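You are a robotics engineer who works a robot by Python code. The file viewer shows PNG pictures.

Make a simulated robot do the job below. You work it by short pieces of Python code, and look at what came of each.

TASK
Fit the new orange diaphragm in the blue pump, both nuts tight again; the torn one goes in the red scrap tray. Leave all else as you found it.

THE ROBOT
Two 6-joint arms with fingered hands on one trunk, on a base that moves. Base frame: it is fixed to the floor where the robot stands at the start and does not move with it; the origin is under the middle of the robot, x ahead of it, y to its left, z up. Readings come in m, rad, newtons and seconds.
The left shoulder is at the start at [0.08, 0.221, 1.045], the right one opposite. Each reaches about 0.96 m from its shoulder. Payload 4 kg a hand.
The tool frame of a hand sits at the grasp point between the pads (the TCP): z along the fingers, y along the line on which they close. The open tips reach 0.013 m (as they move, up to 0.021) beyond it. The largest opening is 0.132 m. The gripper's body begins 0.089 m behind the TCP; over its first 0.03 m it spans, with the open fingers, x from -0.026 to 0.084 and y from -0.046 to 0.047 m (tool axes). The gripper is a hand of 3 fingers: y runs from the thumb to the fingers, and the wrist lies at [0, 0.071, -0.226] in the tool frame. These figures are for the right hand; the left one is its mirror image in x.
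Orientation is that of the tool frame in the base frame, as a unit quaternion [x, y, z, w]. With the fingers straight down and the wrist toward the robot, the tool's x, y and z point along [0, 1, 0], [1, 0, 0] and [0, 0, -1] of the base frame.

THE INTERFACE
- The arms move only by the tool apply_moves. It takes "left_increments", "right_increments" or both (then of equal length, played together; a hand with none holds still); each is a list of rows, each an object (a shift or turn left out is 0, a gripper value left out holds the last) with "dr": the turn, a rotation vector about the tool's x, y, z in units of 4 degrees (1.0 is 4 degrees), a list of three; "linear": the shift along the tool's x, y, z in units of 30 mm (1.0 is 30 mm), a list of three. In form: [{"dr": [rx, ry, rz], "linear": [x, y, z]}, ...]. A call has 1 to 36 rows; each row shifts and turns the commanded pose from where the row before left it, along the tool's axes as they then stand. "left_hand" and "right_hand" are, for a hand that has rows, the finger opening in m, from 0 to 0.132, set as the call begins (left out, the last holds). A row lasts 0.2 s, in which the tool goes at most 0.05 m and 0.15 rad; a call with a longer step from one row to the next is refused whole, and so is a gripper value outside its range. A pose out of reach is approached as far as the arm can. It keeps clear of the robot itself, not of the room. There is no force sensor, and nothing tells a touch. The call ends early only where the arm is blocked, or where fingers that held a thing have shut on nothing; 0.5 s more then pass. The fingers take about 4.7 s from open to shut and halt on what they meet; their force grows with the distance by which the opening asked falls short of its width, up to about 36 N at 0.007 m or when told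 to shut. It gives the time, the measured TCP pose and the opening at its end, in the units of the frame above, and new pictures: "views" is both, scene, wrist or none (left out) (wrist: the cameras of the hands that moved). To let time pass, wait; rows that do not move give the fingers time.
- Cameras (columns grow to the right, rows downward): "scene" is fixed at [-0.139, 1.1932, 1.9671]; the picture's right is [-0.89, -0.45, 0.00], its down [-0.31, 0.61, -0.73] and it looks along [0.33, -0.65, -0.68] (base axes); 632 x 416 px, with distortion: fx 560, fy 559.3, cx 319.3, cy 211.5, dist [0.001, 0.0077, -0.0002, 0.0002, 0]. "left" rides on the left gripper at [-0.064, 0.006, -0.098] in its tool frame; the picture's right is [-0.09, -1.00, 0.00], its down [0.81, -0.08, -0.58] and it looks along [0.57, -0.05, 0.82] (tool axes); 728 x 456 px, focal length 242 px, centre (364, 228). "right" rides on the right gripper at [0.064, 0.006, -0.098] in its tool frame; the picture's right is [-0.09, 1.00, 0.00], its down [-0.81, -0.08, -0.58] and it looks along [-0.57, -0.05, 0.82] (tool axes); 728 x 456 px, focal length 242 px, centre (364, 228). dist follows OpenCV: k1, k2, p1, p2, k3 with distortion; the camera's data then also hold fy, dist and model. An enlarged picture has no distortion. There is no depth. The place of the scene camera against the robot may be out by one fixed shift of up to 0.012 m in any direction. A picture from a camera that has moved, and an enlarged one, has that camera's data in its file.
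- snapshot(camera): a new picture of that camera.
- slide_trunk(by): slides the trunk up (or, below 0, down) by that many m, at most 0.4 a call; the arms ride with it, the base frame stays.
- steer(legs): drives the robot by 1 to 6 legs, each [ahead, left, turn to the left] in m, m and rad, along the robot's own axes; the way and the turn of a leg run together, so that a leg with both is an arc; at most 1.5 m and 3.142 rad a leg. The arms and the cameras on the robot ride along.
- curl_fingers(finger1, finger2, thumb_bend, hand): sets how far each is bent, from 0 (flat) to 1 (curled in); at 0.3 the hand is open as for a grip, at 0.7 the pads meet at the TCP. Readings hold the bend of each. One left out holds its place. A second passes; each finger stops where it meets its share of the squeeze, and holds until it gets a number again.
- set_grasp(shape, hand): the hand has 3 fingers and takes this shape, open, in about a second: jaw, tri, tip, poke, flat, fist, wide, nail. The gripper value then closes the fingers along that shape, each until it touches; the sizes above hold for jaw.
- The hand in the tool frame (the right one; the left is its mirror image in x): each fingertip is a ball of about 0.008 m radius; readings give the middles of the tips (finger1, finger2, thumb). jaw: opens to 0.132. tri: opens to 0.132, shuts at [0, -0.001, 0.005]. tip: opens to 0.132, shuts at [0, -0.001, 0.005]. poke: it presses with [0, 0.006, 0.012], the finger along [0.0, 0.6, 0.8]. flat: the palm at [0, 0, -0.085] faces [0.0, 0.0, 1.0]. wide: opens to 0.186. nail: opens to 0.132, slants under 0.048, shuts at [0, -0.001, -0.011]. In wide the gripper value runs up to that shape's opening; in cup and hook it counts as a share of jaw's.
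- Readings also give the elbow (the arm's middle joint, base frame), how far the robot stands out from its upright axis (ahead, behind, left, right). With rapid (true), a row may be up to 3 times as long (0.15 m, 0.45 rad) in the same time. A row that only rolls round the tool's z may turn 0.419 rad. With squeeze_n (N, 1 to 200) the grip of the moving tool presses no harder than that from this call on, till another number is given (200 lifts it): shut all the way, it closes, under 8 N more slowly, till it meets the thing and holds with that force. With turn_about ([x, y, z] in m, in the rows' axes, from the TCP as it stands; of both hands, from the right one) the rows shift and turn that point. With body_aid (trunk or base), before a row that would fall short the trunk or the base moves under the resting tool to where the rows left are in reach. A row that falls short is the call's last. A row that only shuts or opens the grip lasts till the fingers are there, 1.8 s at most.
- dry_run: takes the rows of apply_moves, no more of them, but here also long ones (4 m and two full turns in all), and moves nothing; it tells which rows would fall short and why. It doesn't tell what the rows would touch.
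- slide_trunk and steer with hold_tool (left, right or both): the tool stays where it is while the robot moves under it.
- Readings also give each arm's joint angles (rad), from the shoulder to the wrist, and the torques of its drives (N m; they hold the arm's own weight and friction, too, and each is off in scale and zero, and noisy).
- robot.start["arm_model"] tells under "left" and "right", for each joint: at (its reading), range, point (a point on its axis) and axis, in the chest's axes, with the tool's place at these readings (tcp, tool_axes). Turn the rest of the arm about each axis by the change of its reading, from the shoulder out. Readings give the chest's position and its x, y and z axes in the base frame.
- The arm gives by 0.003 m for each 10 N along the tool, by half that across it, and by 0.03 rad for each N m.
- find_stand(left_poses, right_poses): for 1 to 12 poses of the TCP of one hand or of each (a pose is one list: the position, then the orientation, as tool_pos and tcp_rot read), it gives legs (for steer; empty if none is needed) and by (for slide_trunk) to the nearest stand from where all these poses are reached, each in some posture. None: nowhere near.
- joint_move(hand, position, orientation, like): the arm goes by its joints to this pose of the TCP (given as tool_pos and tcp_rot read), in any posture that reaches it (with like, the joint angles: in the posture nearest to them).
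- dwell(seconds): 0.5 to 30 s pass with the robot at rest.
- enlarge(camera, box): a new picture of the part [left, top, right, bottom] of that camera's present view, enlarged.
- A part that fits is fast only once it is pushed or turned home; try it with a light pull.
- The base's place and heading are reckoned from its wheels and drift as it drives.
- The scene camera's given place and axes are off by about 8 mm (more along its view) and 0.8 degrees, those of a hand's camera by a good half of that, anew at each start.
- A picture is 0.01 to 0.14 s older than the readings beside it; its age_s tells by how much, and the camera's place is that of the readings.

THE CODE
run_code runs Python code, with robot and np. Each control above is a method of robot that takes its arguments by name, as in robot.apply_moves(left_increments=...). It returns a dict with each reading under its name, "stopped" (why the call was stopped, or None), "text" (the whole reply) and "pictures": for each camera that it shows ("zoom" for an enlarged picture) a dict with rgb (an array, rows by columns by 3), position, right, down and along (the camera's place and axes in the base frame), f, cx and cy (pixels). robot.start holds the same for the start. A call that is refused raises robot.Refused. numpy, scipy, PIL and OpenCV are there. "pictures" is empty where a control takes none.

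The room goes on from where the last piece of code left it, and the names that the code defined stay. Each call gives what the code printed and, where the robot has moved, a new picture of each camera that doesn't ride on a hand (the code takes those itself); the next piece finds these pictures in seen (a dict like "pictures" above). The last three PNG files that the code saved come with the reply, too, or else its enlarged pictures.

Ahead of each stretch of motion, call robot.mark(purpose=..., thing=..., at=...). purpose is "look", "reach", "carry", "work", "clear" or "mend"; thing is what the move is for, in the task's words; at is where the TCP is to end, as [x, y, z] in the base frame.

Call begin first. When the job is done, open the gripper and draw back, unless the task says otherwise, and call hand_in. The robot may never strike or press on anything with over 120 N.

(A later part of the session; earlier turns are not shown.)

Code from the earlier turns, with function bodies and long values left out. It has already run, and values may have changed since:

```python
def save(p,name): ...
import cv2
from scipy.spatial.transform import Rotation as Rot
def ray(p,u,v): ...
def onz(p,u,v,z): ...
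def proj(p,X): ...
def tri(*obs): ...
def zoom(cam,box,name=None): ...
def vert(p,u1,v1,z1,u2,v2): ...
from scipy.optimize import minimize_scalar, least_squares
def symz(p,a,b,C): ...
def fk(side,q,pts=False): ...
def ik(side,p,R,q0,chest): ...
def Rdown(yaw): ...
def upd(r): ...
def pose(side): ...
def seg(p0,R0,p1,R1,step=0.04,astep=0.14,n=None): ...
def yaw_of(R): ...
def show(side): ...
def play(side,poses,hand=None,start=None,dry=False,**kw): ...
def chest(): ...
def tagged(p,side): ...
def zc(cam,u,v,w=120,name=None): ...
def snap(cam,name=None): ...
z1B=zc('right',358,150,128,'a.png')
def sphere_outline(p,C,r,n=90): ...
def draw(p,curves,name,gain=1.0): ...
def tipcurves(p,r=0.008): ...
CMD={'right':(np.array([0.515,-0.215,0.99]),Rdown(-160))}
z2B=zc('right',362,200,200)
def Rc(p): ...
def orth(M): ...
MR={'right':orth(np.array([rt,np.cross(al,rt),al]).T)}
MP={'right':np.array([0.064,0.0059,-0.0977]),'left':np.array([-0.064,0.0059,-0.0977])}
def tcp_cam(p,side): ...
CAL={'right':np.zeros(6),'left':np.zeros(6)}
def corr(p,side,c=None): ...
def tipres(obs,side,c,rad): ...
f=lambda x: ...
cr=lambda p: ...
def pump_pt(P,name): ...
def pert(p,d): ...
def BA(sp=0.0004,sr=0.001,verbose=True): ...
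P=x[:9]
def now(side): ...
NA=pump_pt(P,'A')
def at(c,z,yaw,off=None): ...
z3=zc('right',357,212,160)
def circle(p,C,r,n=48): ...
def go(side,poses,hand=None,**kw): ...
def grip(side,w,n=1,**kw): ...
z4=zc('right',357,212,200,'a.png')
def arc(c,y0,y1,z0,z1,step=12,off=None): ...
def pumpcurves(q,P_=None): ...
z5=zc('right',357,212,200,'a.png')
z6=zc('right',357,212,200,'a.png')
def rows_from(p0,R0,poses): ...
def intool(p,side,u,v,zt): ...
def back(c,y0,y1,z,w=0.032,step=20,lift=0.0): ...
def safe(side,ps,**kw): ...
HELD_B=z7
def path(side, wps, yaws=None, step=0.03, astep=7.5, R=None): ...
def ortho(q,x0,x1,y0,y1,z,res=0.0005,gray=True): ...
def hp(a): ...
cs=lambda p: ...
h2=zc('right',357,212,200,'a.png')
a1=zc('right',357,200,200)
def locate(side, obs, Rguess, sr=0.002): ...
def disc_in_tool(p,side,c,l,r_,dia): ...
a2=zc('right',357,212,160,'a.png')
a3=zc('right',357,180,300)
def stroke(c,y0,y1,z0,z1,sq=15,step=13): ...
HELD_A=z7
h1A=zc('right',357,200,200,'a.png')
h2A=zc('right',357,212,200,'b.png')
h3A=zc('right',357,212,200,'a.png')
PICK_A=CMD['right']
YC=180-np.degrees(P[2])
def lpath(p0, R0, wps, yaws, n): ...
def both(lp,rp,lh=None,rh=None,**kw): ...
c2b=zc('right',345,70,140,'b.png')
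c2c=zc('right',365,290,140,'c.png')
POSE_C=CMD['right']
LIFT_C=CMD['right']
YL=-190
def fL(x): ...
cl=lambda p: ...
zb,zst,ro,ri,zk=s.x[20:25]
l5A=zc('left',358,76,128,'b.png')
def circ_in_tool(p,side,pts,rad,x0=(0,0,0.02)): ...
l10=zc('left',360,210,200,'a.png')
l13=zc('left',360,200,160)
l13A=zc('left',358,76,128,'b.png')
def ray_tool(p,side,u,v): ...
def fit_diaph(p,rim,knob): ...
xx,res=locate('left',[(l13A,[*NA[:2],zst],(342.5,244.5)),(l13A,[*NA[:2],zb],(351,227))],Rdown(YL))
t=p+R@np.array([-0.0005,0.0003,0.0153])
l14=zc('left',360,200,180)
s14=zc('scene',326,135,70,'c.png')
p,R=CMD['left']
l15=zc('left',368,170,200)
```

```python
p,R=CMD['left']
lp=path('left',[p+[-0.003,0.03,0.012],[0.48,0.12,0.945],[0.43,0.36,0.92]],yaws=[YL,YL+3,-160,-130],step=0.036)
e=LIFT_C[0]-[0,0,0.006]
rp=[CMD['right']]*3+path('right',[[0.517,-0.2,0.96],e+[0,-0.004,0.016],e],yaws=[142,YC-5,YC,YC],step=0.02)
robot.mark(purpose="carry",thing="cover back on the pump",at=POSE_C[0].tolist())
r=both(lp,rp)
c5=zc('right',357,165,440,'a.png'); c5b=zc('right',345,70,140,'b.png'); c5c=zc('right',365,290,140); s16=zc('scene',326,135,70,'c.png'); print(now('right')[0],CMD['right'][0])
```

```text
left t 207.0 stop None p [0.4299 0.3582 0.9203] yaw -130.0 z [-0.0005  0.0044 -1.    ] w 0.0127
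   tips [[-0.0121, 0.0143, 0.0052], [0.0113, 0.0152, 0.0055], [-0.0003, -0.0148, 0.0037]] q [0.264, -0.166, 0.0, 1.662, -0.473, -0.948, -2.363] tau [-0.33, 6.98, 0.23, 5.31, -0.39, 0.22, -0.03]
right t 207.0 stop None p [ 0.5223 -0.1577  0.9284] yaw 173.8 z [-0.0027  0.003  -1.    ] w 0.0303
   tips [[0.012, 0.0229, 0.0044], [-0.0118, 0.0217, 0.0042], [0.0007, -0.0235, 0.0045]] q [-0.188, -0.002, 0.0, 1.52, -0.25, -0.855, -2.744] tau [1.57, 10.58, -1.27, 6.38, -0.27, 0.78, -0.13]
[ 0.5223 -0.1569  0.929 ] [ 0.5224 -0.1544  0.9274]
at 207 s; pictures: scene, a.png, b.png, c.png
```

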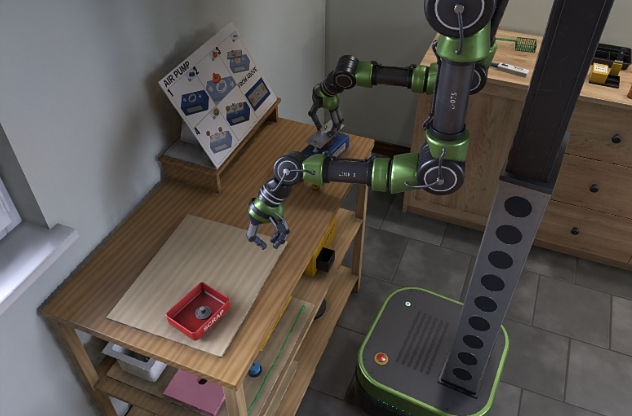

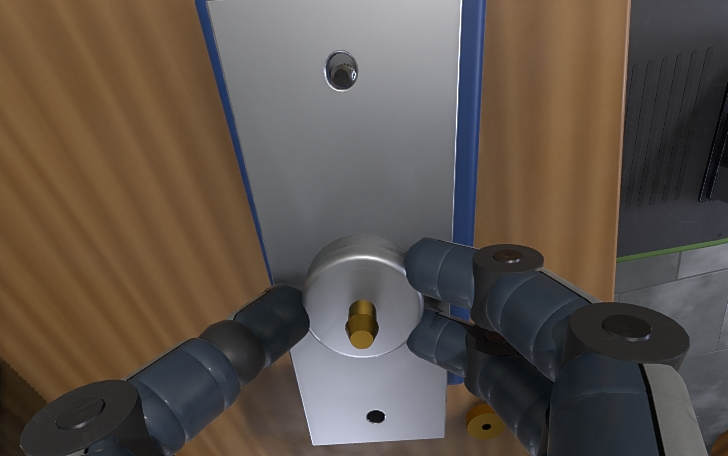

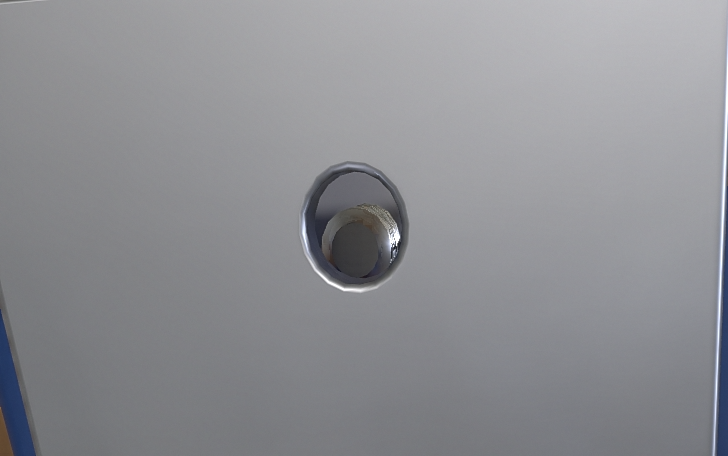

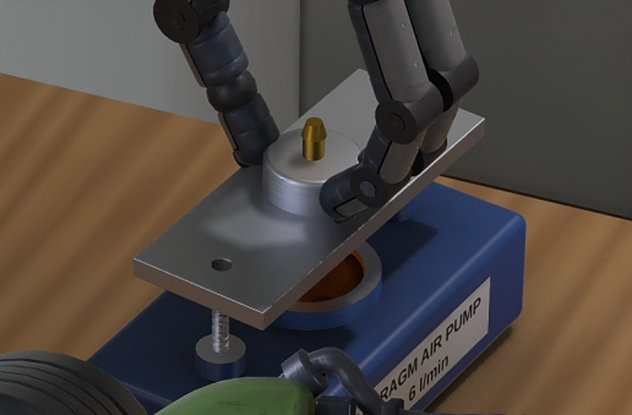

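```python
hB=intool(c5b,'right',355,228,0.0142); sB=intool(c5b,'right',355,250.5,0.028); print('near hole',hB,'stud',sB,sB-hB)
print('before: hole',intool(c2b,'right',352,232,0.0141),'stud',intool(c2b,'right',327,252,0.002),'far hole',intool(c2c,'right',371,175,0.0141),'far stud',intool(c2c,'right',368,251,0.002))
hA=intool(c5,'right',375.7,416.5,0.0142); print('far hole',hA)
q=cs(s16); print(onz(q,221.5,264,0.9133)-onz(cs(s14),220,303,zst), onz(q,313.5,121,0.9412)-onz(cs(s14),308,268,zb))
print('lateral A',(onz(q,221.5,264,0.9133)-onz(cs(s14),220,303,zst))@q['right'])
```

```text
near hole [0.059  0.0017 0.0142] stud [0.057  0.0004 0.028 ] [-0.0019 -0.0013  0.0138]
before: hole [0.0587 0.0014 0.0141] stud [0.0581 0.0005 0.002 ] far hole [-0.059   0.001   0.0141] far stud [-0.0592  0.0005  0.002 ]
far hole [-0.0583 -0.0005  0.0142]
[ 0.0014 -0.0042  0.0138] [-0.     -0.0038  0.062 ]
lateral A 0.0005760411580472807
at 207 s; pictures: none, as the robot has not moved
```

```python
p,R=CMD['right']; t=p+R@np.array([-0.0018,-0.0002,0.0055]); R2_=Rdown(YC+1.05)
r=safe('right',[(t+[0,0,0.003],R2_),(t,R2_)])
c6b=zc('right',345,70,140,'b.png'); s16=zc('scene',326,135,70,'c.png')
```

```text
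right t 207.8 stop None p [ 0.5238 -0.1552  0.9244] yaw 174.7 z [-0.0012  0.0043 -1.    ] w 0.0303
   tips [[0.012, 0.0229, 0.0044], [-0.0118, 0.0217, 0.0042], [0.0007, -0.0235, 0.0045]] q [-0.19, 0.003, 0.0, 1.497, -0.239, -0.836, -2.759] tau [1.16, 10.82, -0.72, 6.91, -0.26, 0.74, -0.03]
at 208 s; pictures: scene, b.png, c.png
```

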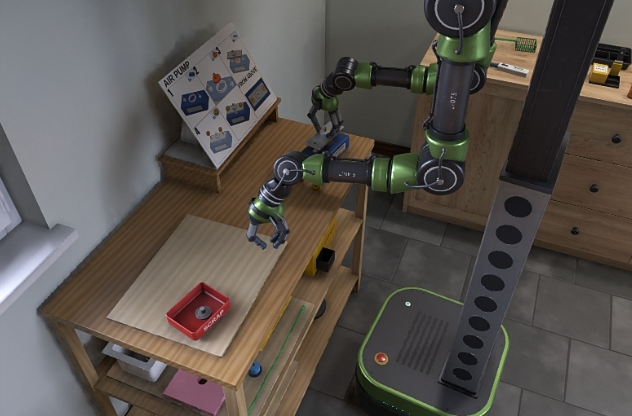

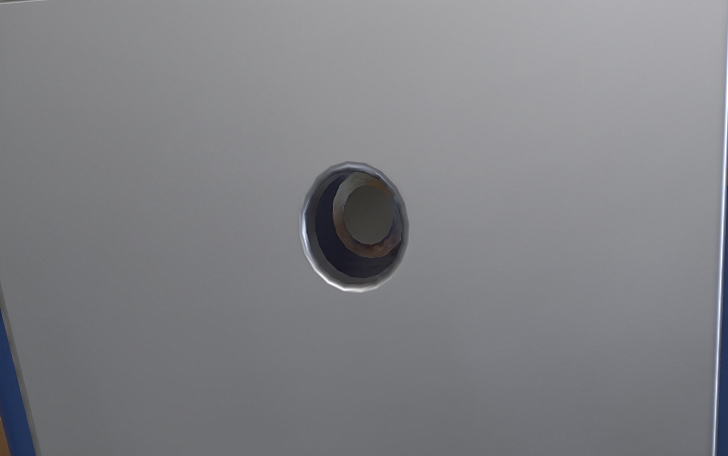

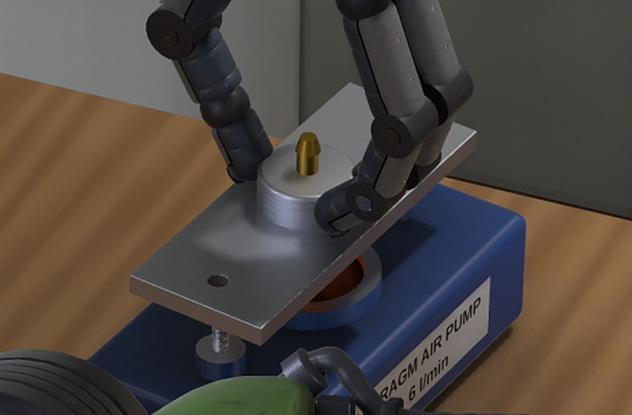

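```python
sB=intool(c6b,'right',368,215,0.0228); d=sB-hB; print(d)
q=cs(s16); print('lateral A',(onz(q,218,281,0.908)-onz(cs(s14),220,303,zst))@q['right'])
p,R=CMD['right']; t=p+R@np.array([d[0]*0.8,0.0002,0])
r=safe('right',[(t-[0,0,dz],R) for dz in (0.001,0.003,0.005,0.007)])
c7=zc('right',357,165,440,'a.png'); s16=zc('scene',326,135,70,'c.png')
```

```text
[0.0006 0.0005 0.0086]
lateral A -0.0006770861598581018
right t 208.9 stop None p [ 0.5239 -0.1572  0.9176] yaw 174.7 z [-0.0027  0.003  -1.    ] w 0.0303
   tips [[0.012, 0.0229, 0.0044], [-0.0118, 0.0217, 0.0042], [0.0007, -0.0235, 0.0045]] q [-0.19, 0.003, 0.0, 1.477, -0.244, -0.817, -2.752] tau [1.25, 10.35, -0.58, 6.33, -0.06, 0.72, -0.2]
at 209 s; pictures: scene, a.png, c.png
```

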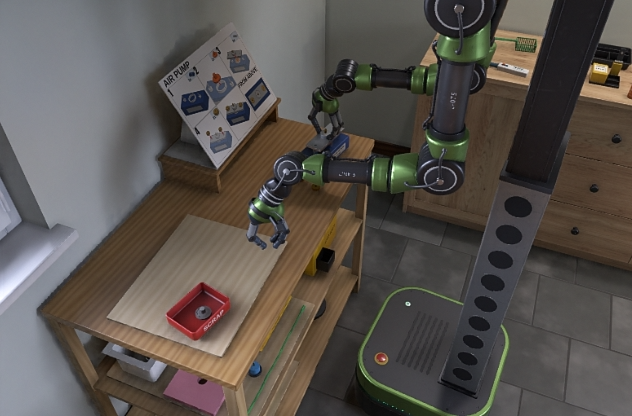

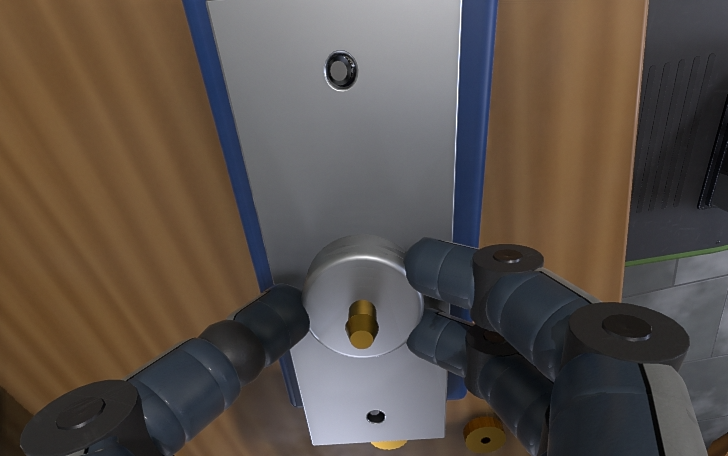

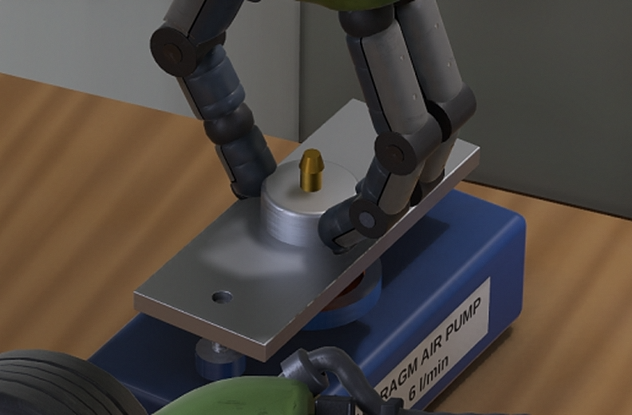

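```python
p,R=CMD['right']; t=p.copy(); t[2]=0.9003
r=safe('right',[(t+[0,0,dz],R) for dz in (0.011,0.007,0.004,0.0015,0)])
c7=zc('right',357,165,440,'a.png'); c7b=zc('right',345,70,140,'b.png'); c7c=zc('right',365,290,140,'c.png')
```

```text
right t 210.4 stop None p [ 0.5226 -0.1545  0.9021] yaw 174.7 z [-0.0012  0.0043 -1.    ] w 0.0304
   tips [[0.012, 0.0229, 0.0044], [-0.0118, 0.0217, 0.0042], [0.0007, -0.0235, 0.0045]] q [-0.19, 0.016, 0.0, 1.421, -0.255, -0.773, -2.738] tau [1.79, 9.81, -1.54, 6.02, -0.08, 0.63, -0.26]
at 210 s; pictures: scene, a.png, b.png, c.png
```

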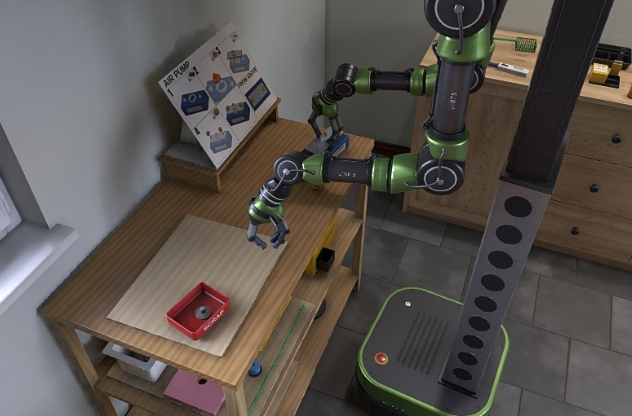

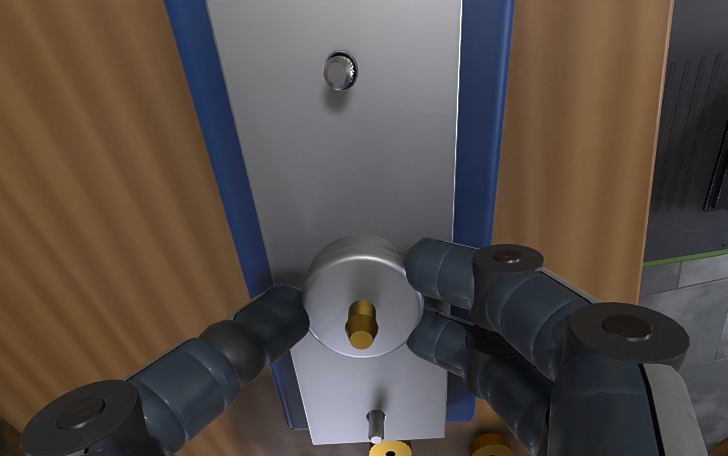

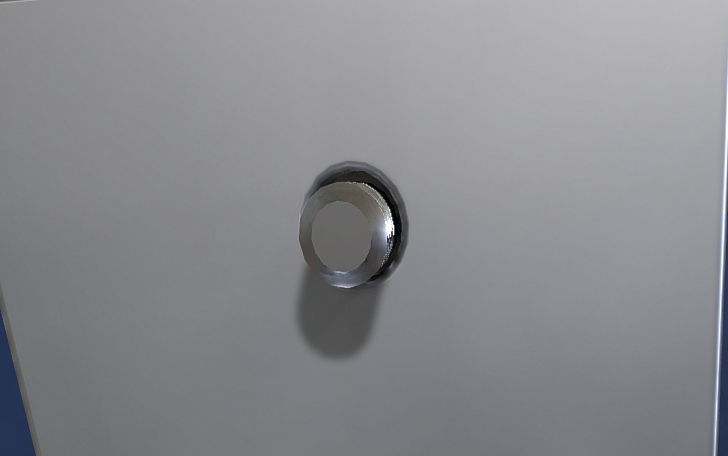

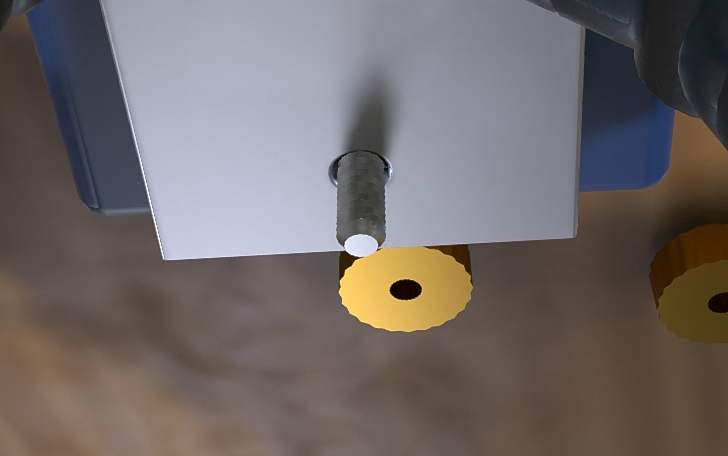

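```python
p,R=CMD['right']; y0=yaw_of(R)
robot.mark(purpose="clear",thing="cover of the pump",at=(p+[0,0,0.035]).tolist())
r=grip('right',0.040)
SHIFT=np.array([0.0003,-0.0006,0.0011])
e=PICK_A[0]+SHIFT+[0,0,0.014]
robot.mark(purpose="reach",thing="second nut on the table",at=(e-[0,0,0.014]).tolist())
r=safe('right',path('right',[p+[0,0,0.022],p+[0.003,0.03,0.038],[e[0],e[1]-0.03,0.927],e+[0,0,0.04],e],yaws=[y0,y0,y0-1,171,170,170],step=0.028))
n1=zc('right',357,200,160,'a.png')
```

```text
right t 211.6 stop None p [ 0.5226 -0.1547  0.902 ] yaw 174.7 z [-0.0012  0.0043 -1.    ] w 0.0394
   tips [[0.0127, 0.027, 0.0042], [-0.0121, 0.0265, 0.0053], [0.0002, -0.0286, 0.0038]] q [-0.188, 0.016, 0.0, 1.421, -0.255, -0.771, -2.738] tau [1.62, 9.05, -1.39, 5.67, -0.1, 0.41, -0.15]
right t 214.4 stop None p [ 0.5356 -0.0077  0.8514] yaw 170.2 z [-0.0026  0.0031 -1.    ] w 0.0394
   tips [[0.0126, 0.0283, 0.0055], [-0.0122, 0.0284, 0.0067], [0.0002, -0.0286, 0.0038]] q [-0.527, 0.278, 0.0, 0.923, -0.654, -0.742, -2.054] tau [1.16, 13.89, -1.44, 5.08, -0.43, 0.3, 0.02]
at 214 s; pictures: scene, a.png
```

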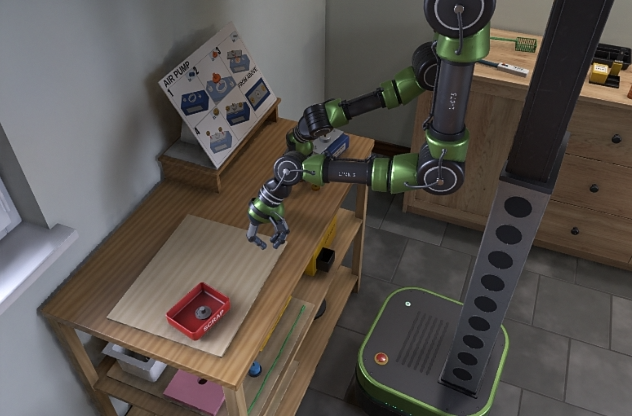

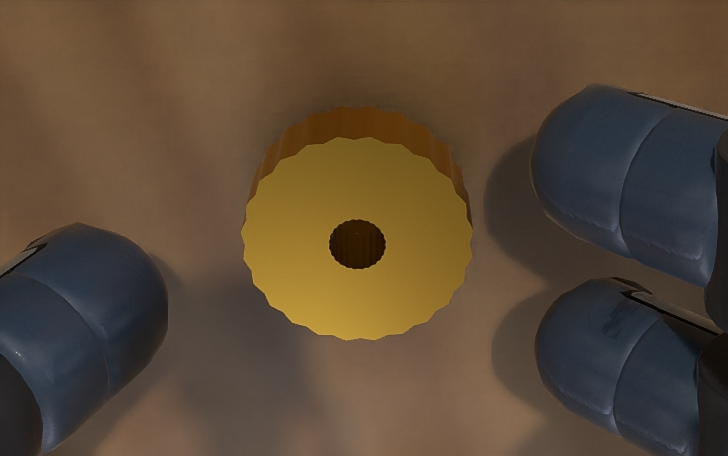

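```python
from scipy.ndimage import map_coordinates
def cam_tool(p,side='right'):
    c=CAL[side]; q=dict(p); M=Rot.from_rotvec(c[3:6]).as_matrix()@MR[side]; q['position']=MP[side]+c[:3]; q['right'],q['down'],q['along']=M.T; return q
RN,RH=0.01345,0.0033
def fit_nut(p,uv,zt,tilt=False,name=None):
    q=cam_tool(p); x=np.r_[intool(p,'right',*uv,zt),0,0]; im=cv2.GaussianBlur(np.log(p['rgb'].astype(np.float32)+8),(0,0),0.8)
    for it,wd in enumerate((0.0012,0.0007,0.0005)):
        Rn=Rot.from_rotvec([x[3],x[4],0]).as_matrix(); pts=[]
        for rad,N in ((RN,240),(RH,80)):
            for a in np.linspace(0,2*np.pi,N,endpoint=False):
                rs=np.linspace(rad-wd,rad+wd,41); U=np.array([proj(q,x[:3]+Rn@[r_*np.cos(a),r_*np.sin(a),0]) for r_ in rs[[0,-1]]]); U=U[0]+(U[1]-U[0])*np.linspace(0,1,41)[:,None]
                v=np.stack([map_coordinates(im[...,k],[U[:,1]-.5,U[:,0]-.5],order=1) for k in range(3)],1)
                g=np.linalg.norm(v[4:]-v[:-4],axis=1); i=g.argmax()
                if 0<i<len(g)-1 and np.linalg.norm(v[0]-v[-1])>0.12: pts.append((rad,*U[i+2]))
        D=np.array([ray(q,u,v)[1] for _,u,v in pts]); rads=np.array([a[0] for a in pts]); o=q['position']
        def f(y):
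            n=Rot.from_rotvec([y[3],y[4],0]).apply([0,0,1.]); X=o+D*(((y[:3]-o)@n)/(D@n))[:,None]
            return np.r_[(np.linalg.norm(X-y[:3],axis=1)-rads)/0.00015]
        g=(lambda y:f(y)) if tilt else (lambda y:f(np.r_[y,0,0]))
        s=least_squares(g,x if tilt else x[:3],x_scale=0.001,loss='cauchy'); x=s.x if tilt else np.r_[s.x,0,0]
    if name: draw(p,[np.array(pts)[:,1:]],name)
    return x
print('std B',fit_nut(z3,(362.5,245),0.0),fit_nut(z3,(362.5,245),0.0,True))
print('tight A',fit_nut(a2,(358.5,254),0.0),fit_nut(a2,(358.5,254),0.0,True))
print('table',fit_nut(h3A,(362,239),0.001),fit_nut(h3A,(362,239),0.001,True))
print('heldA',fit_nut(HELD_A,(363,256),0.0,True),fit_nut(h1A,(363,290),0.0,True),fit_nut(h2A,(363,246),0.0,True))
print('heldB',fit_nut(HELD_B,(378,269),-0.001,True),fit_nut(h2,(372,253),-0.001,True))
xn=fit_nut(n1,(357,244),0.015,name='a.png'); print('now',xn,fit_nut(n1,(357,244),0.015,True))
```

```text
std B [ 0.0008  0.0012 -0.0008  0.      0.    ] [ 0.0009  0.0012 -0.0009  0.0028  0.0039]
tight A [ 0.0001  0.0007 -0.0013  0.      0.    ] [ 0.0002  0.0007 -0.0015 -0.0029  0.0067]
table [0.0005 0.001  0.0005 0.     0.    ] [ 0.0004  0.001   0.0006 -0.0005 -0.0036]
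heldA [ 0.0005  0.0013 -0.0013  0.0032  0.0183] [ 0.0005  0.0013 -0.0013  0.0004  0.0094] [ 0.0002  0.0012 -0.0009 -0.0017  0.0025]
heldB [ 0.0002  0.0025 -0.003   0.0195  0.0098] [-0.      0.0024 -0.0024  0.0171 -0.0083]
now [-0.0011 -0.      0.0148  0.      0.    ] [-0.0012 -0.      0.015   0.0065 -0.0047]
at 214 s; pictures: a.png
```

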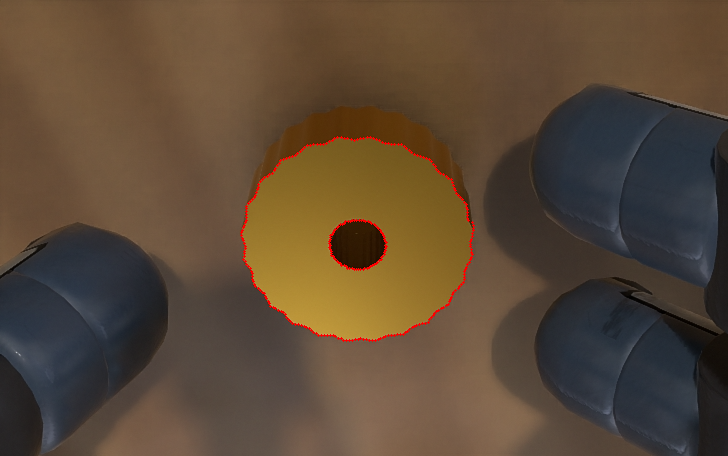

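```python
for p_,uv,zt in ((a1,(381.5,224),0.0168),(z2B,(343.5,200),0.0295),(z1B,(363.5,281),0.0869)):
    x_=fit_nut(p_,uv,zt); print(x_,zt,RN*(zt+0.099)/(x_[2]+0.099))
p,R=CMD['right']; t=p+R@(xn[:3]-[0.0004,0.0012,-0.0004])
r=safe('right',[(t+[0,0,0.008],R),(t+[0,0,0.002],R),(t,R)],hand=0.032)
n2=zc('right',357,212,160); print('open',fit_nut(n2,(363,246),0.0,True))
r=grip('right',0.0,squeeze_n=12)
n3=zc('right',357,212,160); print('shut',fit_nut(n3,(363,246),0.0,True,'a.png'))
```

```text
[0.0009 0.0036 0.0156 0.     0.    ] 0.0168 0.013592011378560129
[-0.0013  0.0001  0.0287  0.      0.    ] 0.0295 0.013536917265218957
[-0.0013 -0.0004  0.0852  0.      0.    ] 0.0869 0.013573674225876077
right t 215.6 stop None p [ 0.5368 -0.006   0.836 ] yaw 170.2 z [-0.0039  0.0046 -1.    ] w 0.0319
   tips [[0.0112, 0.0242, 0.0045], [-0.0115, 0.0236, 0.005], [-0.0005, -0.0241, 0.0038]] q [-0.527, 0.323, 0.0, 0.803, -0.709, -0.682, -1.981] tau [1.65, 14.97, -0.7, 5.25, -0.36, 0.25, -0.08]
open [ 0.001   0.0021 -0.0009  0.0046 -0.0021]
right t 216.8 stop None p [ 0.5368 -0.0062  0.8359] yaw 170.2 z [-0.0054  0.0033 -1.    ] w 0.0198
   tips [[0.0122, 0.0177, 0.0052], [-0.011, 0.018, 0.0051], [-0.0004, -0.0167, 0.0023]] q [-0.527, 0.323, 0.0, 0.803, -0.709, -0.684, -1.981] tau [1.11, 14.08, -1.62, 4.71, -0.38, 0.2, -0.09]
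shut [ 0.0009  0.0025 -0.0009  0.0259 -0.0036]
at 217 s; pictures: scene, a.png
```

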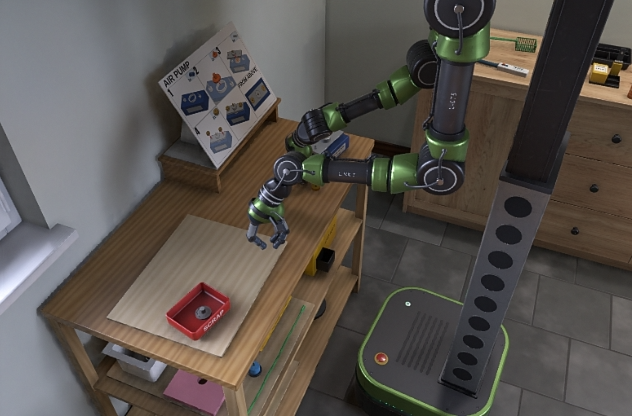

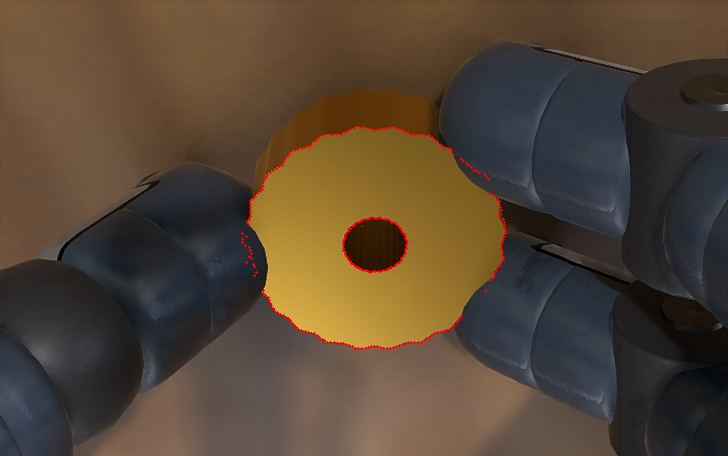

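```python
RN,RH=0.01356,0.00333
p,R=CMD['right']; e,Re=at(NA,0.924,183,np.array([0.0003,0.0022,0]))
robot.mark(purpose="carry",thing="second nut onto its stud",at=[e[0],e[1],0.906])
r=safe('right',path('right',[p+[0,0,0.05],p+[-0.002,-0.02,0.092],e+[0.001,0.02,0.010],e],yaws=[170,171,175,182,183],step=0.028))
n4=zc('right',357,200,160); xn=fit_nut(n4,(375,298),0.0,True); print(xn); save(n4,'a.png'); n4w=zc('right',357,145,460,'b.png'); s17=zc('scene',318,135,70,'c.png')
```

```text
right t 219.1 stop None p [ 0.5294 -0.098   0.9268] yaw -177.0 z [ 0.0001 -0.0028 -1.    ] w 0.0185
   tips [[0.0122, 0.0177, 0.0052], [-0.011, 0.018, 0.0051], [-0.0005, -0.0153, 0.0026]] q [-0.307, 0.049, 0.0, 1.45, -0.225, -0.829, -2.793] tau [2.09, 10.1, -0.91, 5.67, -0.23, 0.53, -0.1]
[ 0.0005  0.0026 -0.0001  0.0535  0.0057]
at 219 s; pictures: scene, a.png, b.png, c.png
```

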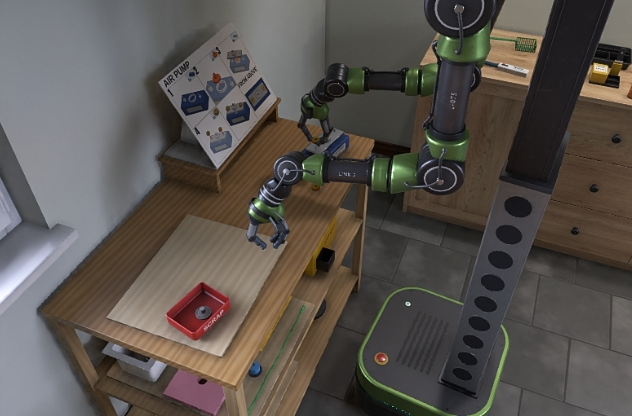

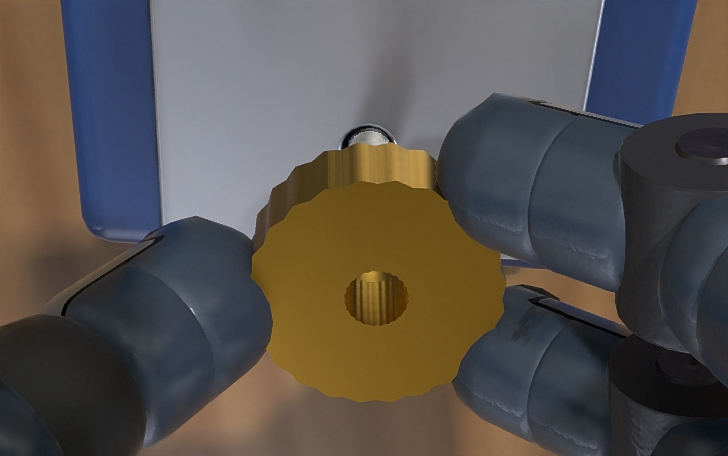

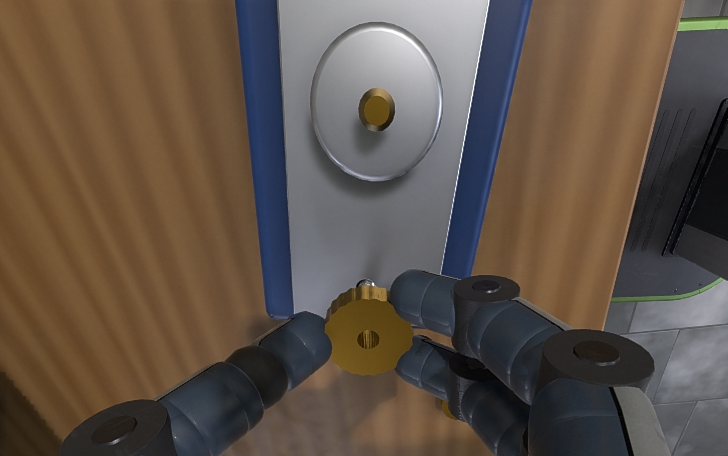

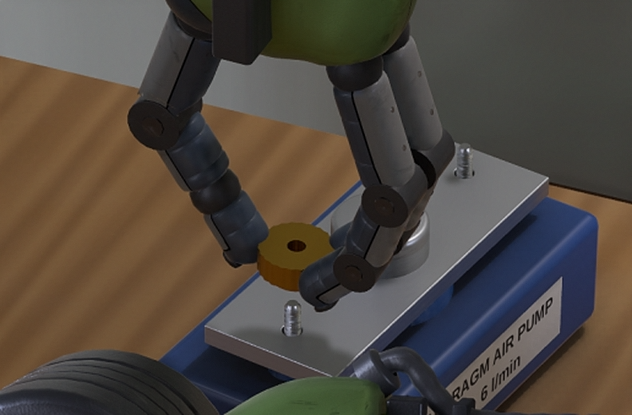

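```python
def nut_bottom(x): return x[:3]+0.0141*Rot.from_rotvec([x[3],x[4],0]).apply([0,0,1.])
nb=nut_bottom(xn); print('nut bottom',nb)
dm,res=circ_in_tool(n4w,'right',[(377,22),(311,104),(442,100),(375,182)],0.01805,(0.058,0,0.024)); print('dome',dm,res)
R=CMD['right'][1]; ax=R.T@(NA-pump_pt(P,'S')); ax[2]=0
for zt in (0.924,0.925,0.926):
    sp=intool(n4w,'right',376,109.5,zt-0.9152); print(zt,'from spigot',sp+ax,'from hole',intool(n4,'right',369,124,zt-0.8873)-[0.0039,0,0],intool(n4,'right',370,147,zt-0.8873))
q=cs(s17); dd=onz(q,296.5,244.5,0.925)-onz(q,292,302.5,zst); print('scene',dd,R.T@dd,dd@q['right'])
print(now('right')[0],CMD['right'][0])
```

```text
nut bottom [0.0006 0.0019 0.014 ]
dome [0.0577 0.0101 0.0264] [ 0.18 -0.17 -0.17  0.15]
0.924 from spigot [0.0006 0.0006 0.0088] from hole [0.0007 0.0015 0.0367] [0.0014 0.0013 0.0367]
0.925 from spigot [0.0006 0.0006 0.0098] from hole [0.0003 0.0014 0.0377] [0.0009 0.0012 0.0377]
0.926 from spigot [0.0006 0.0006 0.0108] from hole [-0.0001  0.0013  0.0387] [0.0005 0.0011 0.0387]
scene [-0.0018 -0.0003  0.0255] [ 0.0002  0.0018 -0.0255] 0.0017117642439780124
[ 0.5292 -0.0967  0.9253] [ 0.5301 -0.0958  0.924 ]
at 219 s; pictures: none, as the robot has not moved
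```

```python
p,R=CMD['right']; p=p+[0,0,0.0013]; CMD['right']=(p,R)
t=p+R@np.array([0,-0.0009,0])
r=safe('right',[(np.array([t[0],t[1],z]),R) for z in (0.921,0.917,0.9145,0.912,0.9095,0.907)])
n5=zc('right',357,212,160); xn=fit_nut(n5,(375,245),0.0,True); print(xn); save(n5,'a.png'); s17=zc('scene',318,135,70,'c.png')
```

```text
right t 220.6 stop None p [ 0.5308 -0.098   0.9075] yaw -177.0 z [ 0.0001 -0.0028 -1.    ] w 0.0202
   tips [[0.0115, 0.018, 0.004], [-0.012, 0.017, 0.005], [0.0003, -0.0176, 0.0044]] q [-0.307, 0.065, 0.0, 1.379, -0.239, -0.773, -2.773] tau [2.15, 10.84, -0.77, 5.72, -0.48, 0.78, -0.17]
[ 0.0007  0.002  -0.001   0.0168  0.0065]
at 221 s; pictures: scene, a.png, c.png
```

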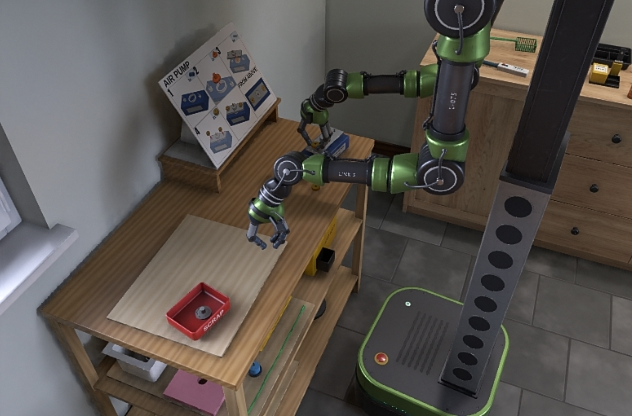

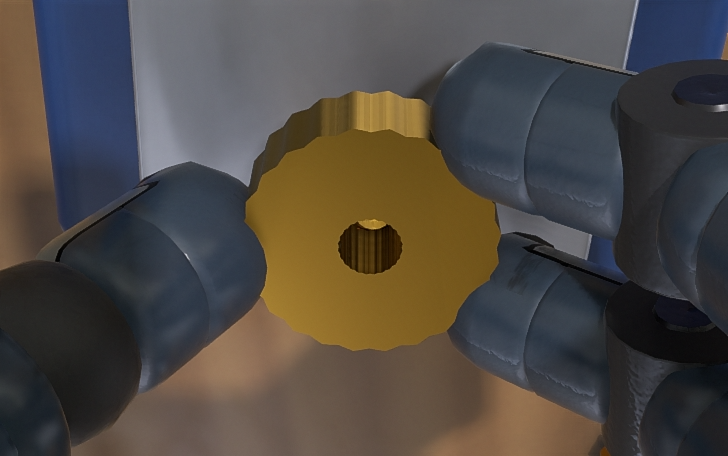

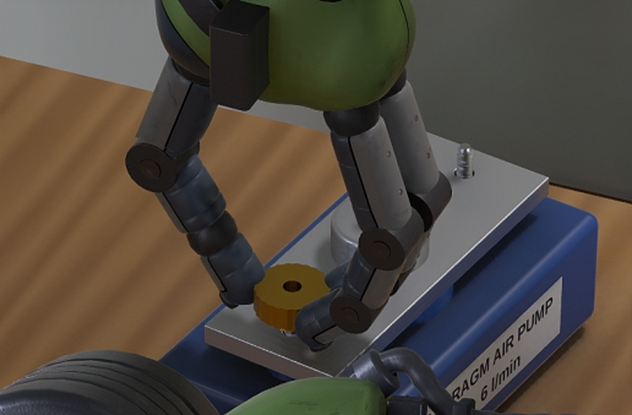

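```python
p,R=CMD['right']; off=np.array([0.0004,0.0015,0]); CA=p+R@off; print(CA,NA)
robot.mark(purpose="work",thing="screw the second nut on",at=[CA[0],CA[1],0.9045])
r=safe('right',[at(CA,0.9057,183,off)]+arc(CA,183,-150,0.9055,0.9045,13,off))
n6=zc('right',357,212,160); xn=fit_nut(n6,(370,247),-0.001,True); print(xn); save(n6,'a.png'); s17=zc('scene',318,135,70,'c.png')
```

```text
[ 0.5295 -0.0962  0.907 ] [ 0.5279 -0.0962  0.9014]
right t 226.5 stop None p [ 0.5291 -0.0957  0.9067] yaw -150.0 z [ 0.0027  0.0007 -1.    ] w 0.0191
   tips [[0.0122, 0.0174, 0.0053], [-0.012, 0.017, 0.005], [0.0003, -0.0176, 0.0044]] q [-0.223, 0.065, 0.0, 1.372, 0.274, -0.775, 2.714] tau [1.98, 13.07, -1.09, 7.43, -0.34, 1.39, -0.42]
[ 0.0003  0.0018 -0.0003 -0.01   -0.0027]
at 227 s; pictures: scene, a.png, c.png
```

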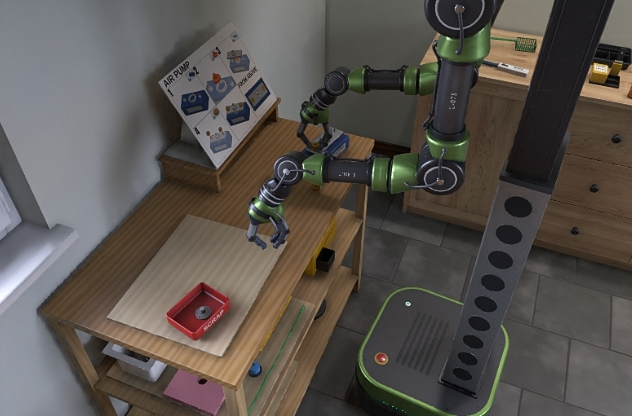

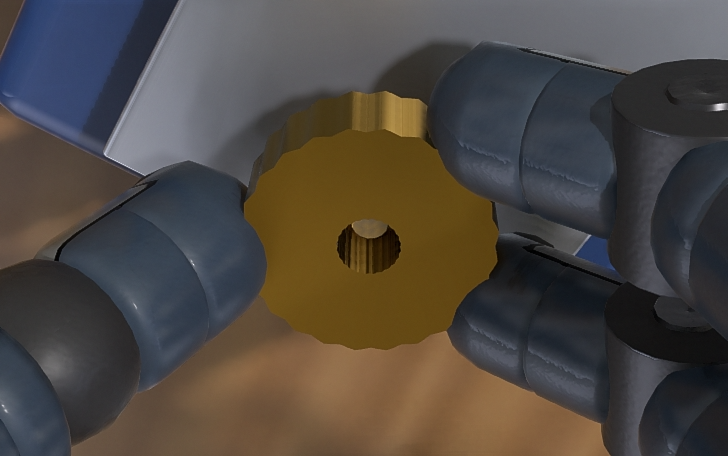

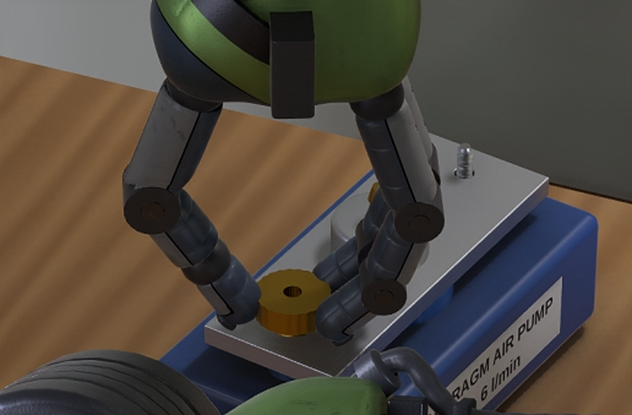

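```python
def measure_open(name=None):
    n=zc('right',357,212,160); g=n['rgb'].astype(float).sum(2); g=cv2.GaussianBlur(g,(0,0),1)
    best=None
    for uv in ((363,247),(372,247),(354,247),(363,256),(363,238)):
        try: x=fit_nut(n,uv,0.0)
        except Exception as ex: continue
        best=[x] if best is None else best+[x]
    if name: save(n,name)
    B=np.array(best)[:,:3]; print('nut in tool',np.median(B,0),'spread',B.std(0)); return np.median(B,0)
CA=np.array([0.5289,-0.0961,0])
r=back(CA,-150,183,0.9040)
m=measure_open('a.png')
```

```text
right t 231.8 stop None p [ 0.5297 -0.0984  0.9048] yaw -176.9 z [-0.0001  0.0028 -1.    ] w 0.032
   tips [[0.012, 0.0231, 0.0058], [-0.0125, 0.024, 0.0059], [-0.0002, -0.0258, 0.0045]] q [-0.304, 0.061, 0.0, 1.374, -0.23, -0.764, -2.777] tau [1.77, 9.9, -0.87, 6.54, 0.04, 0.51, -0.15]
nut in tool [ 0.0002  0.0012 -0.0014] spread [0.0002 0.     0.0002]
at 232 s; pictures: scene, a.png
```

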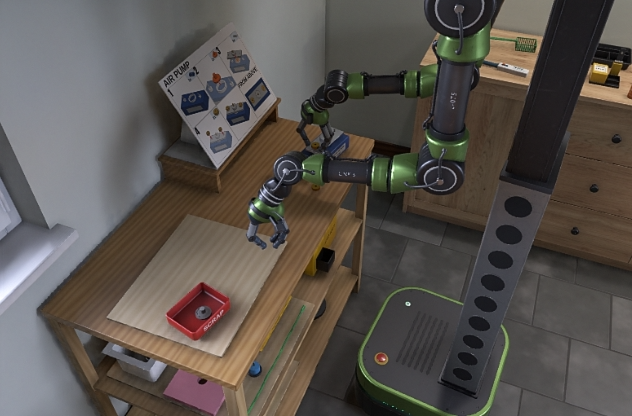

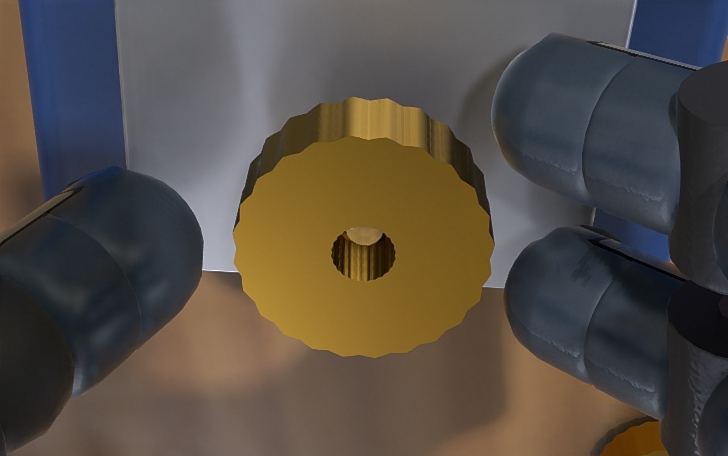

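```python
r=stroke(CA,183,-150,0.9040,0.9031)
r=back(CA,-150,183,0.9040)
m=measure_open('b.png')
r=stroke(CA,183,-150,0.9040,0.9031)
r=back(CA,-150,183,0.9031)
m=measure_open('a.png'); s17=zc('scene',318,135,70,'c.png')
```

```text
right t 238.7 stop None p [ 0.5291 -0.0985  0.9044] yaw -150.0 z [ 0.0047  0.0042 -1.    ] w 0.0197
   tips [[0.0113, 0.0162, 0.0056], [-0.0123, 0.0152, 0.0053], [0.0004, -0.018, 0.0035]] q [-0.222, 0.063, 0.0, 1.368, 0.281, -0.77, 2.705] tau [1.56, 14.16, -0.83, 7.88, 0.28, 1.28, -0.09]
right t 244.0 stop None p [ 0.5298 -0.0988  0.906 ] yaw -176.9 z [ 0.0014  0.0015 -1.    ] w 0.0306
   tips [[0.0117, 0.0234, 0.0056], [-0.0124, 0.0244, 0.0047], [-0.0003, -0.0251, 0.004]] q [-0.302, 0.061, 0.0, 1.379, -0.229, -0.768, -2.782] tau [2.08, 9.93, -0.99, 6.31, 0.04, 0.64, -0.14]
nut in tool [-0.0002  0.0014  0.0007] spread [0. 0. 0.]
right t 250.8 stop None p [ 0.5291 -0.097   0.9044] yaw -150.0 z [ 0.0017 -0.001  -1.    ] w 0.0176
   tips [[0.0121, 0.0151, 0.0048], [-0.0123, 0.0159, 0.0048], [0.0, -0.0176, 0.004]] q [-0.223, 0.061, 0.0, 1.375, 0.276, -0.775, 2.709] tau [1.07, 10.01, -0.94, 6.99, 0.32, 0.41, 0.09]
right t 256.1 stop None p [ 0.5303 -0.0977  0.9065] yaw -176.9 z [ 0.0013  0.0043 -1.    ] w 0.0329
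   tips [[0.0132, 0.0237, 0.005], [-0.0118, 0.024, 0.0054], [-0.0003, -0.025, 0.0035]] q [-0.304, 0.061, 0.0, 1.379, -0.229, -0.766, -2.78] tau [2.08, 9.87, -0.38, 6.16, -0.13, 0.61, -0.17]
nut in tool [0.0006 0.0014 0.0019] spread [0.001  0.0002 0.0005]
at 256 s; pictures: scene, b.png, a.png, c.png
```

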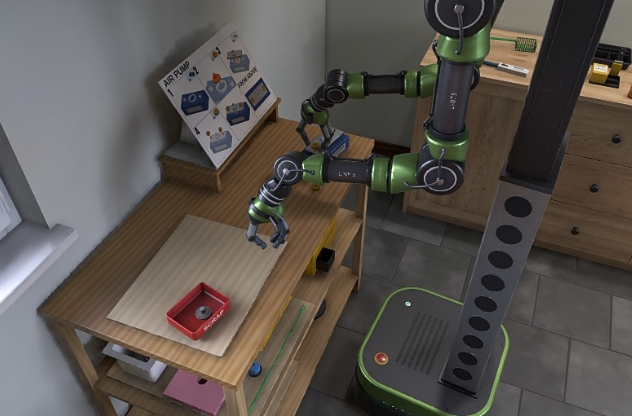

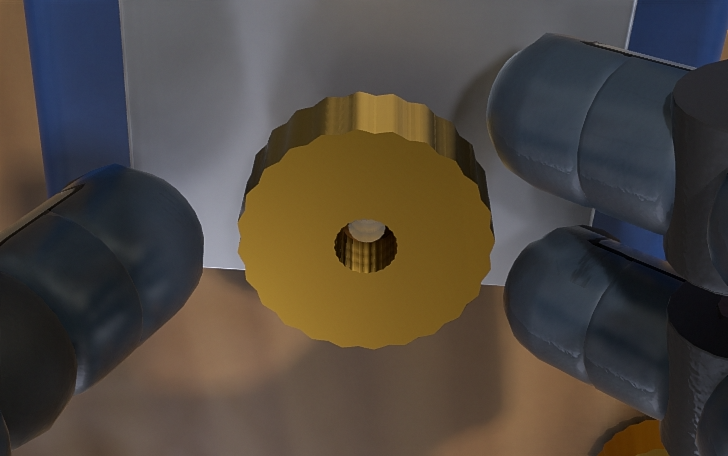

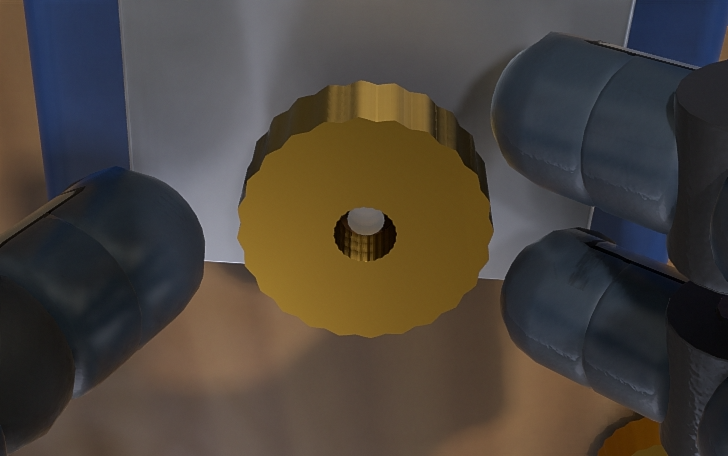

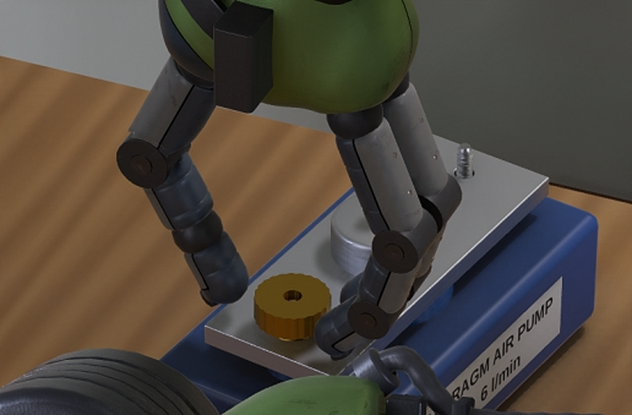

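```python
def arc(c,y0,y1,z0,z1,step=12,off=None):
    n=int(np.ceil(abs(y1-y0)/step)); k=max(1,int(round(abs(z1-z0)/0.0003)))
    return [at(c,z0+(z1-z0)*round(k*i/n)/k,y0+(y1-y0)*i/n,off) for i in range(1,n+1)]
CMD['right']=(np.r_[CMD['right'][0][:2],0.9027+0.0019],CMD['right'][1])
r=safe('right',[at(CA,0.9025,183)]*2+arc(CA,183,-150,0.9025,0.9016,13),hand=0.0,squeeze_n=15)
n6=zc('right',357,212,160); xn=fit_nut(n6,(363,247),0.0,True); print(xn); save(n6,'a.png'); s17=zc('scene',318,135,70,'c.png')
```

```text
right t 262.8 stop None p [ 0.5295 -0.0963  0.9027] yaw -150.1 z [ 0.002   0.0035 -1.    ] w 0.0207
   tips [[0.0118, 0.016, 0.0058], [-0.0122, 0.0169, 0.0061], [0.0, -0.0181, 0.0032]] q [-0.222, 0.065, 0.0, 1.363, 0.283, -0.766, 2.704] tau [0.36, 11.67, -1.0, 7.64, 0.62, 0.89, 0.13]
[-0.0003  0.0012 -0.001  -0.0054  0.0022]
at 263 s; pictures: scene, a.png, c.png
```

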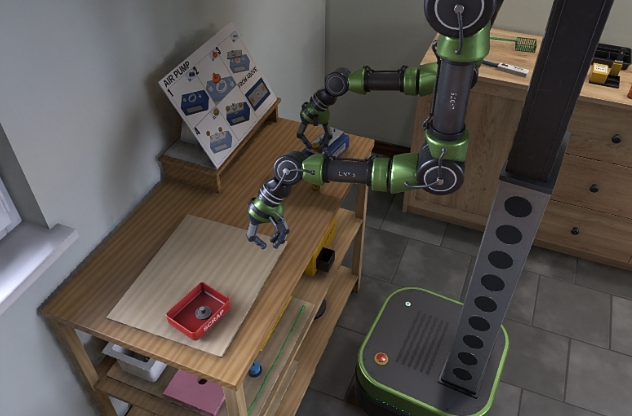

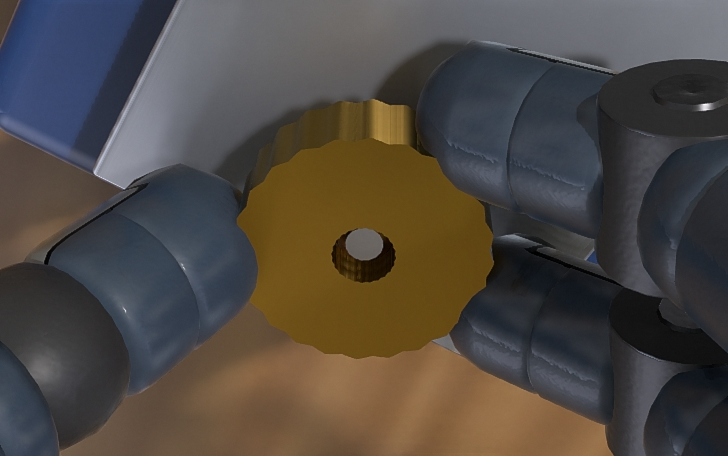

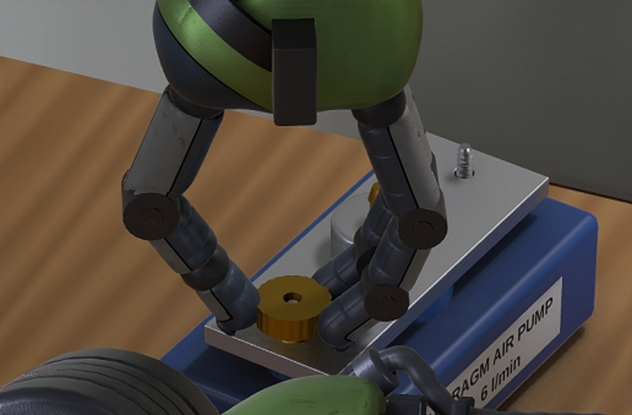

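```python
def knurl(p,x,N=None):
    q=cam_tool(p); im=cv2.GaussianBlur(np.log(p['rgb'].astype(np.float32)+8),(0,0),0.8); A=[];Rr=[]
    for a in np.linspace(0,2*np.pi,720,endpoint=False):
        rs=np.linspace(RN-0.0006,RN+0.0006,49); U=np.array([proj(q,x[:3]+np.array([r_*np.cos(a),r_*np.sin(a),0])) for r_ in rs[[0,-1]]]); U=U[0]+(U[1]-U[0])*np.linspace(0,1,49)[:,None]
        v=np.stack([map_coordinates(im[...,k],[U[:,1]-.5,U[:,0]-.5],order=1) for k in range(3)],1)
        g=np.linalg.norm(v[6:]-v[:-6],axis=1); i=g.argmax()
        if 2<i<len(g)-3 and np.linalg.norm(v[0]-v[-1])>0.15 and abs(rs[i+3]-RN)<0.0004: A.append(a);Rr.append(rs[i+3]-RN)
    A=np.array(A);Rr=np.array(Rr)-np.mean(Rr)
    sp={n:np.mean(Rr*np.exp(1j*n*A)) for n in range(14,34)}; n=N or max(sp,key=lambda k:abs(sp[k]))
    return n,round(float(np.degrees(np.angle(sp[n]))/n),2),round(float(abs(sp[n])*1000),3)
for nm,p_,uv in (('z3',z3,(362.5,245)),('z4',z4,(365.5,246)),('z5',z5,(365,248)),('z6',z6,(359.5,246.5)),('a2',a2,(358.5,254)),('a3',a3,(364,321)),('n3',n3,(375,245)),('n5',n5,(370,246)),('n6',n6,(363,255))):
    print(nm,knurl(p_,fit_nut(p_,uv,0.0)),round(yaw_of(p_['R']),1))
```

```text
z3 (24, -3.65, 0.09) -159.8
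z4 (24, -3.34, 0.09) -160.0
z5 (24, -4.39, 0.074) -130.1
z6 (24, -4.33, 0.092) 20.0
a2 (24, 6.06, 0.089) -150.0
a3 (24, -5.87, 0.068) -120.5
n3 (24, -1.98, 0.084) 170.2
n5 (24, -1.39, 0.086) -177.0
n6 (24, -5.88, 0.083) -150.1
at 263 s; pictures: none, as the robot has not moved
```

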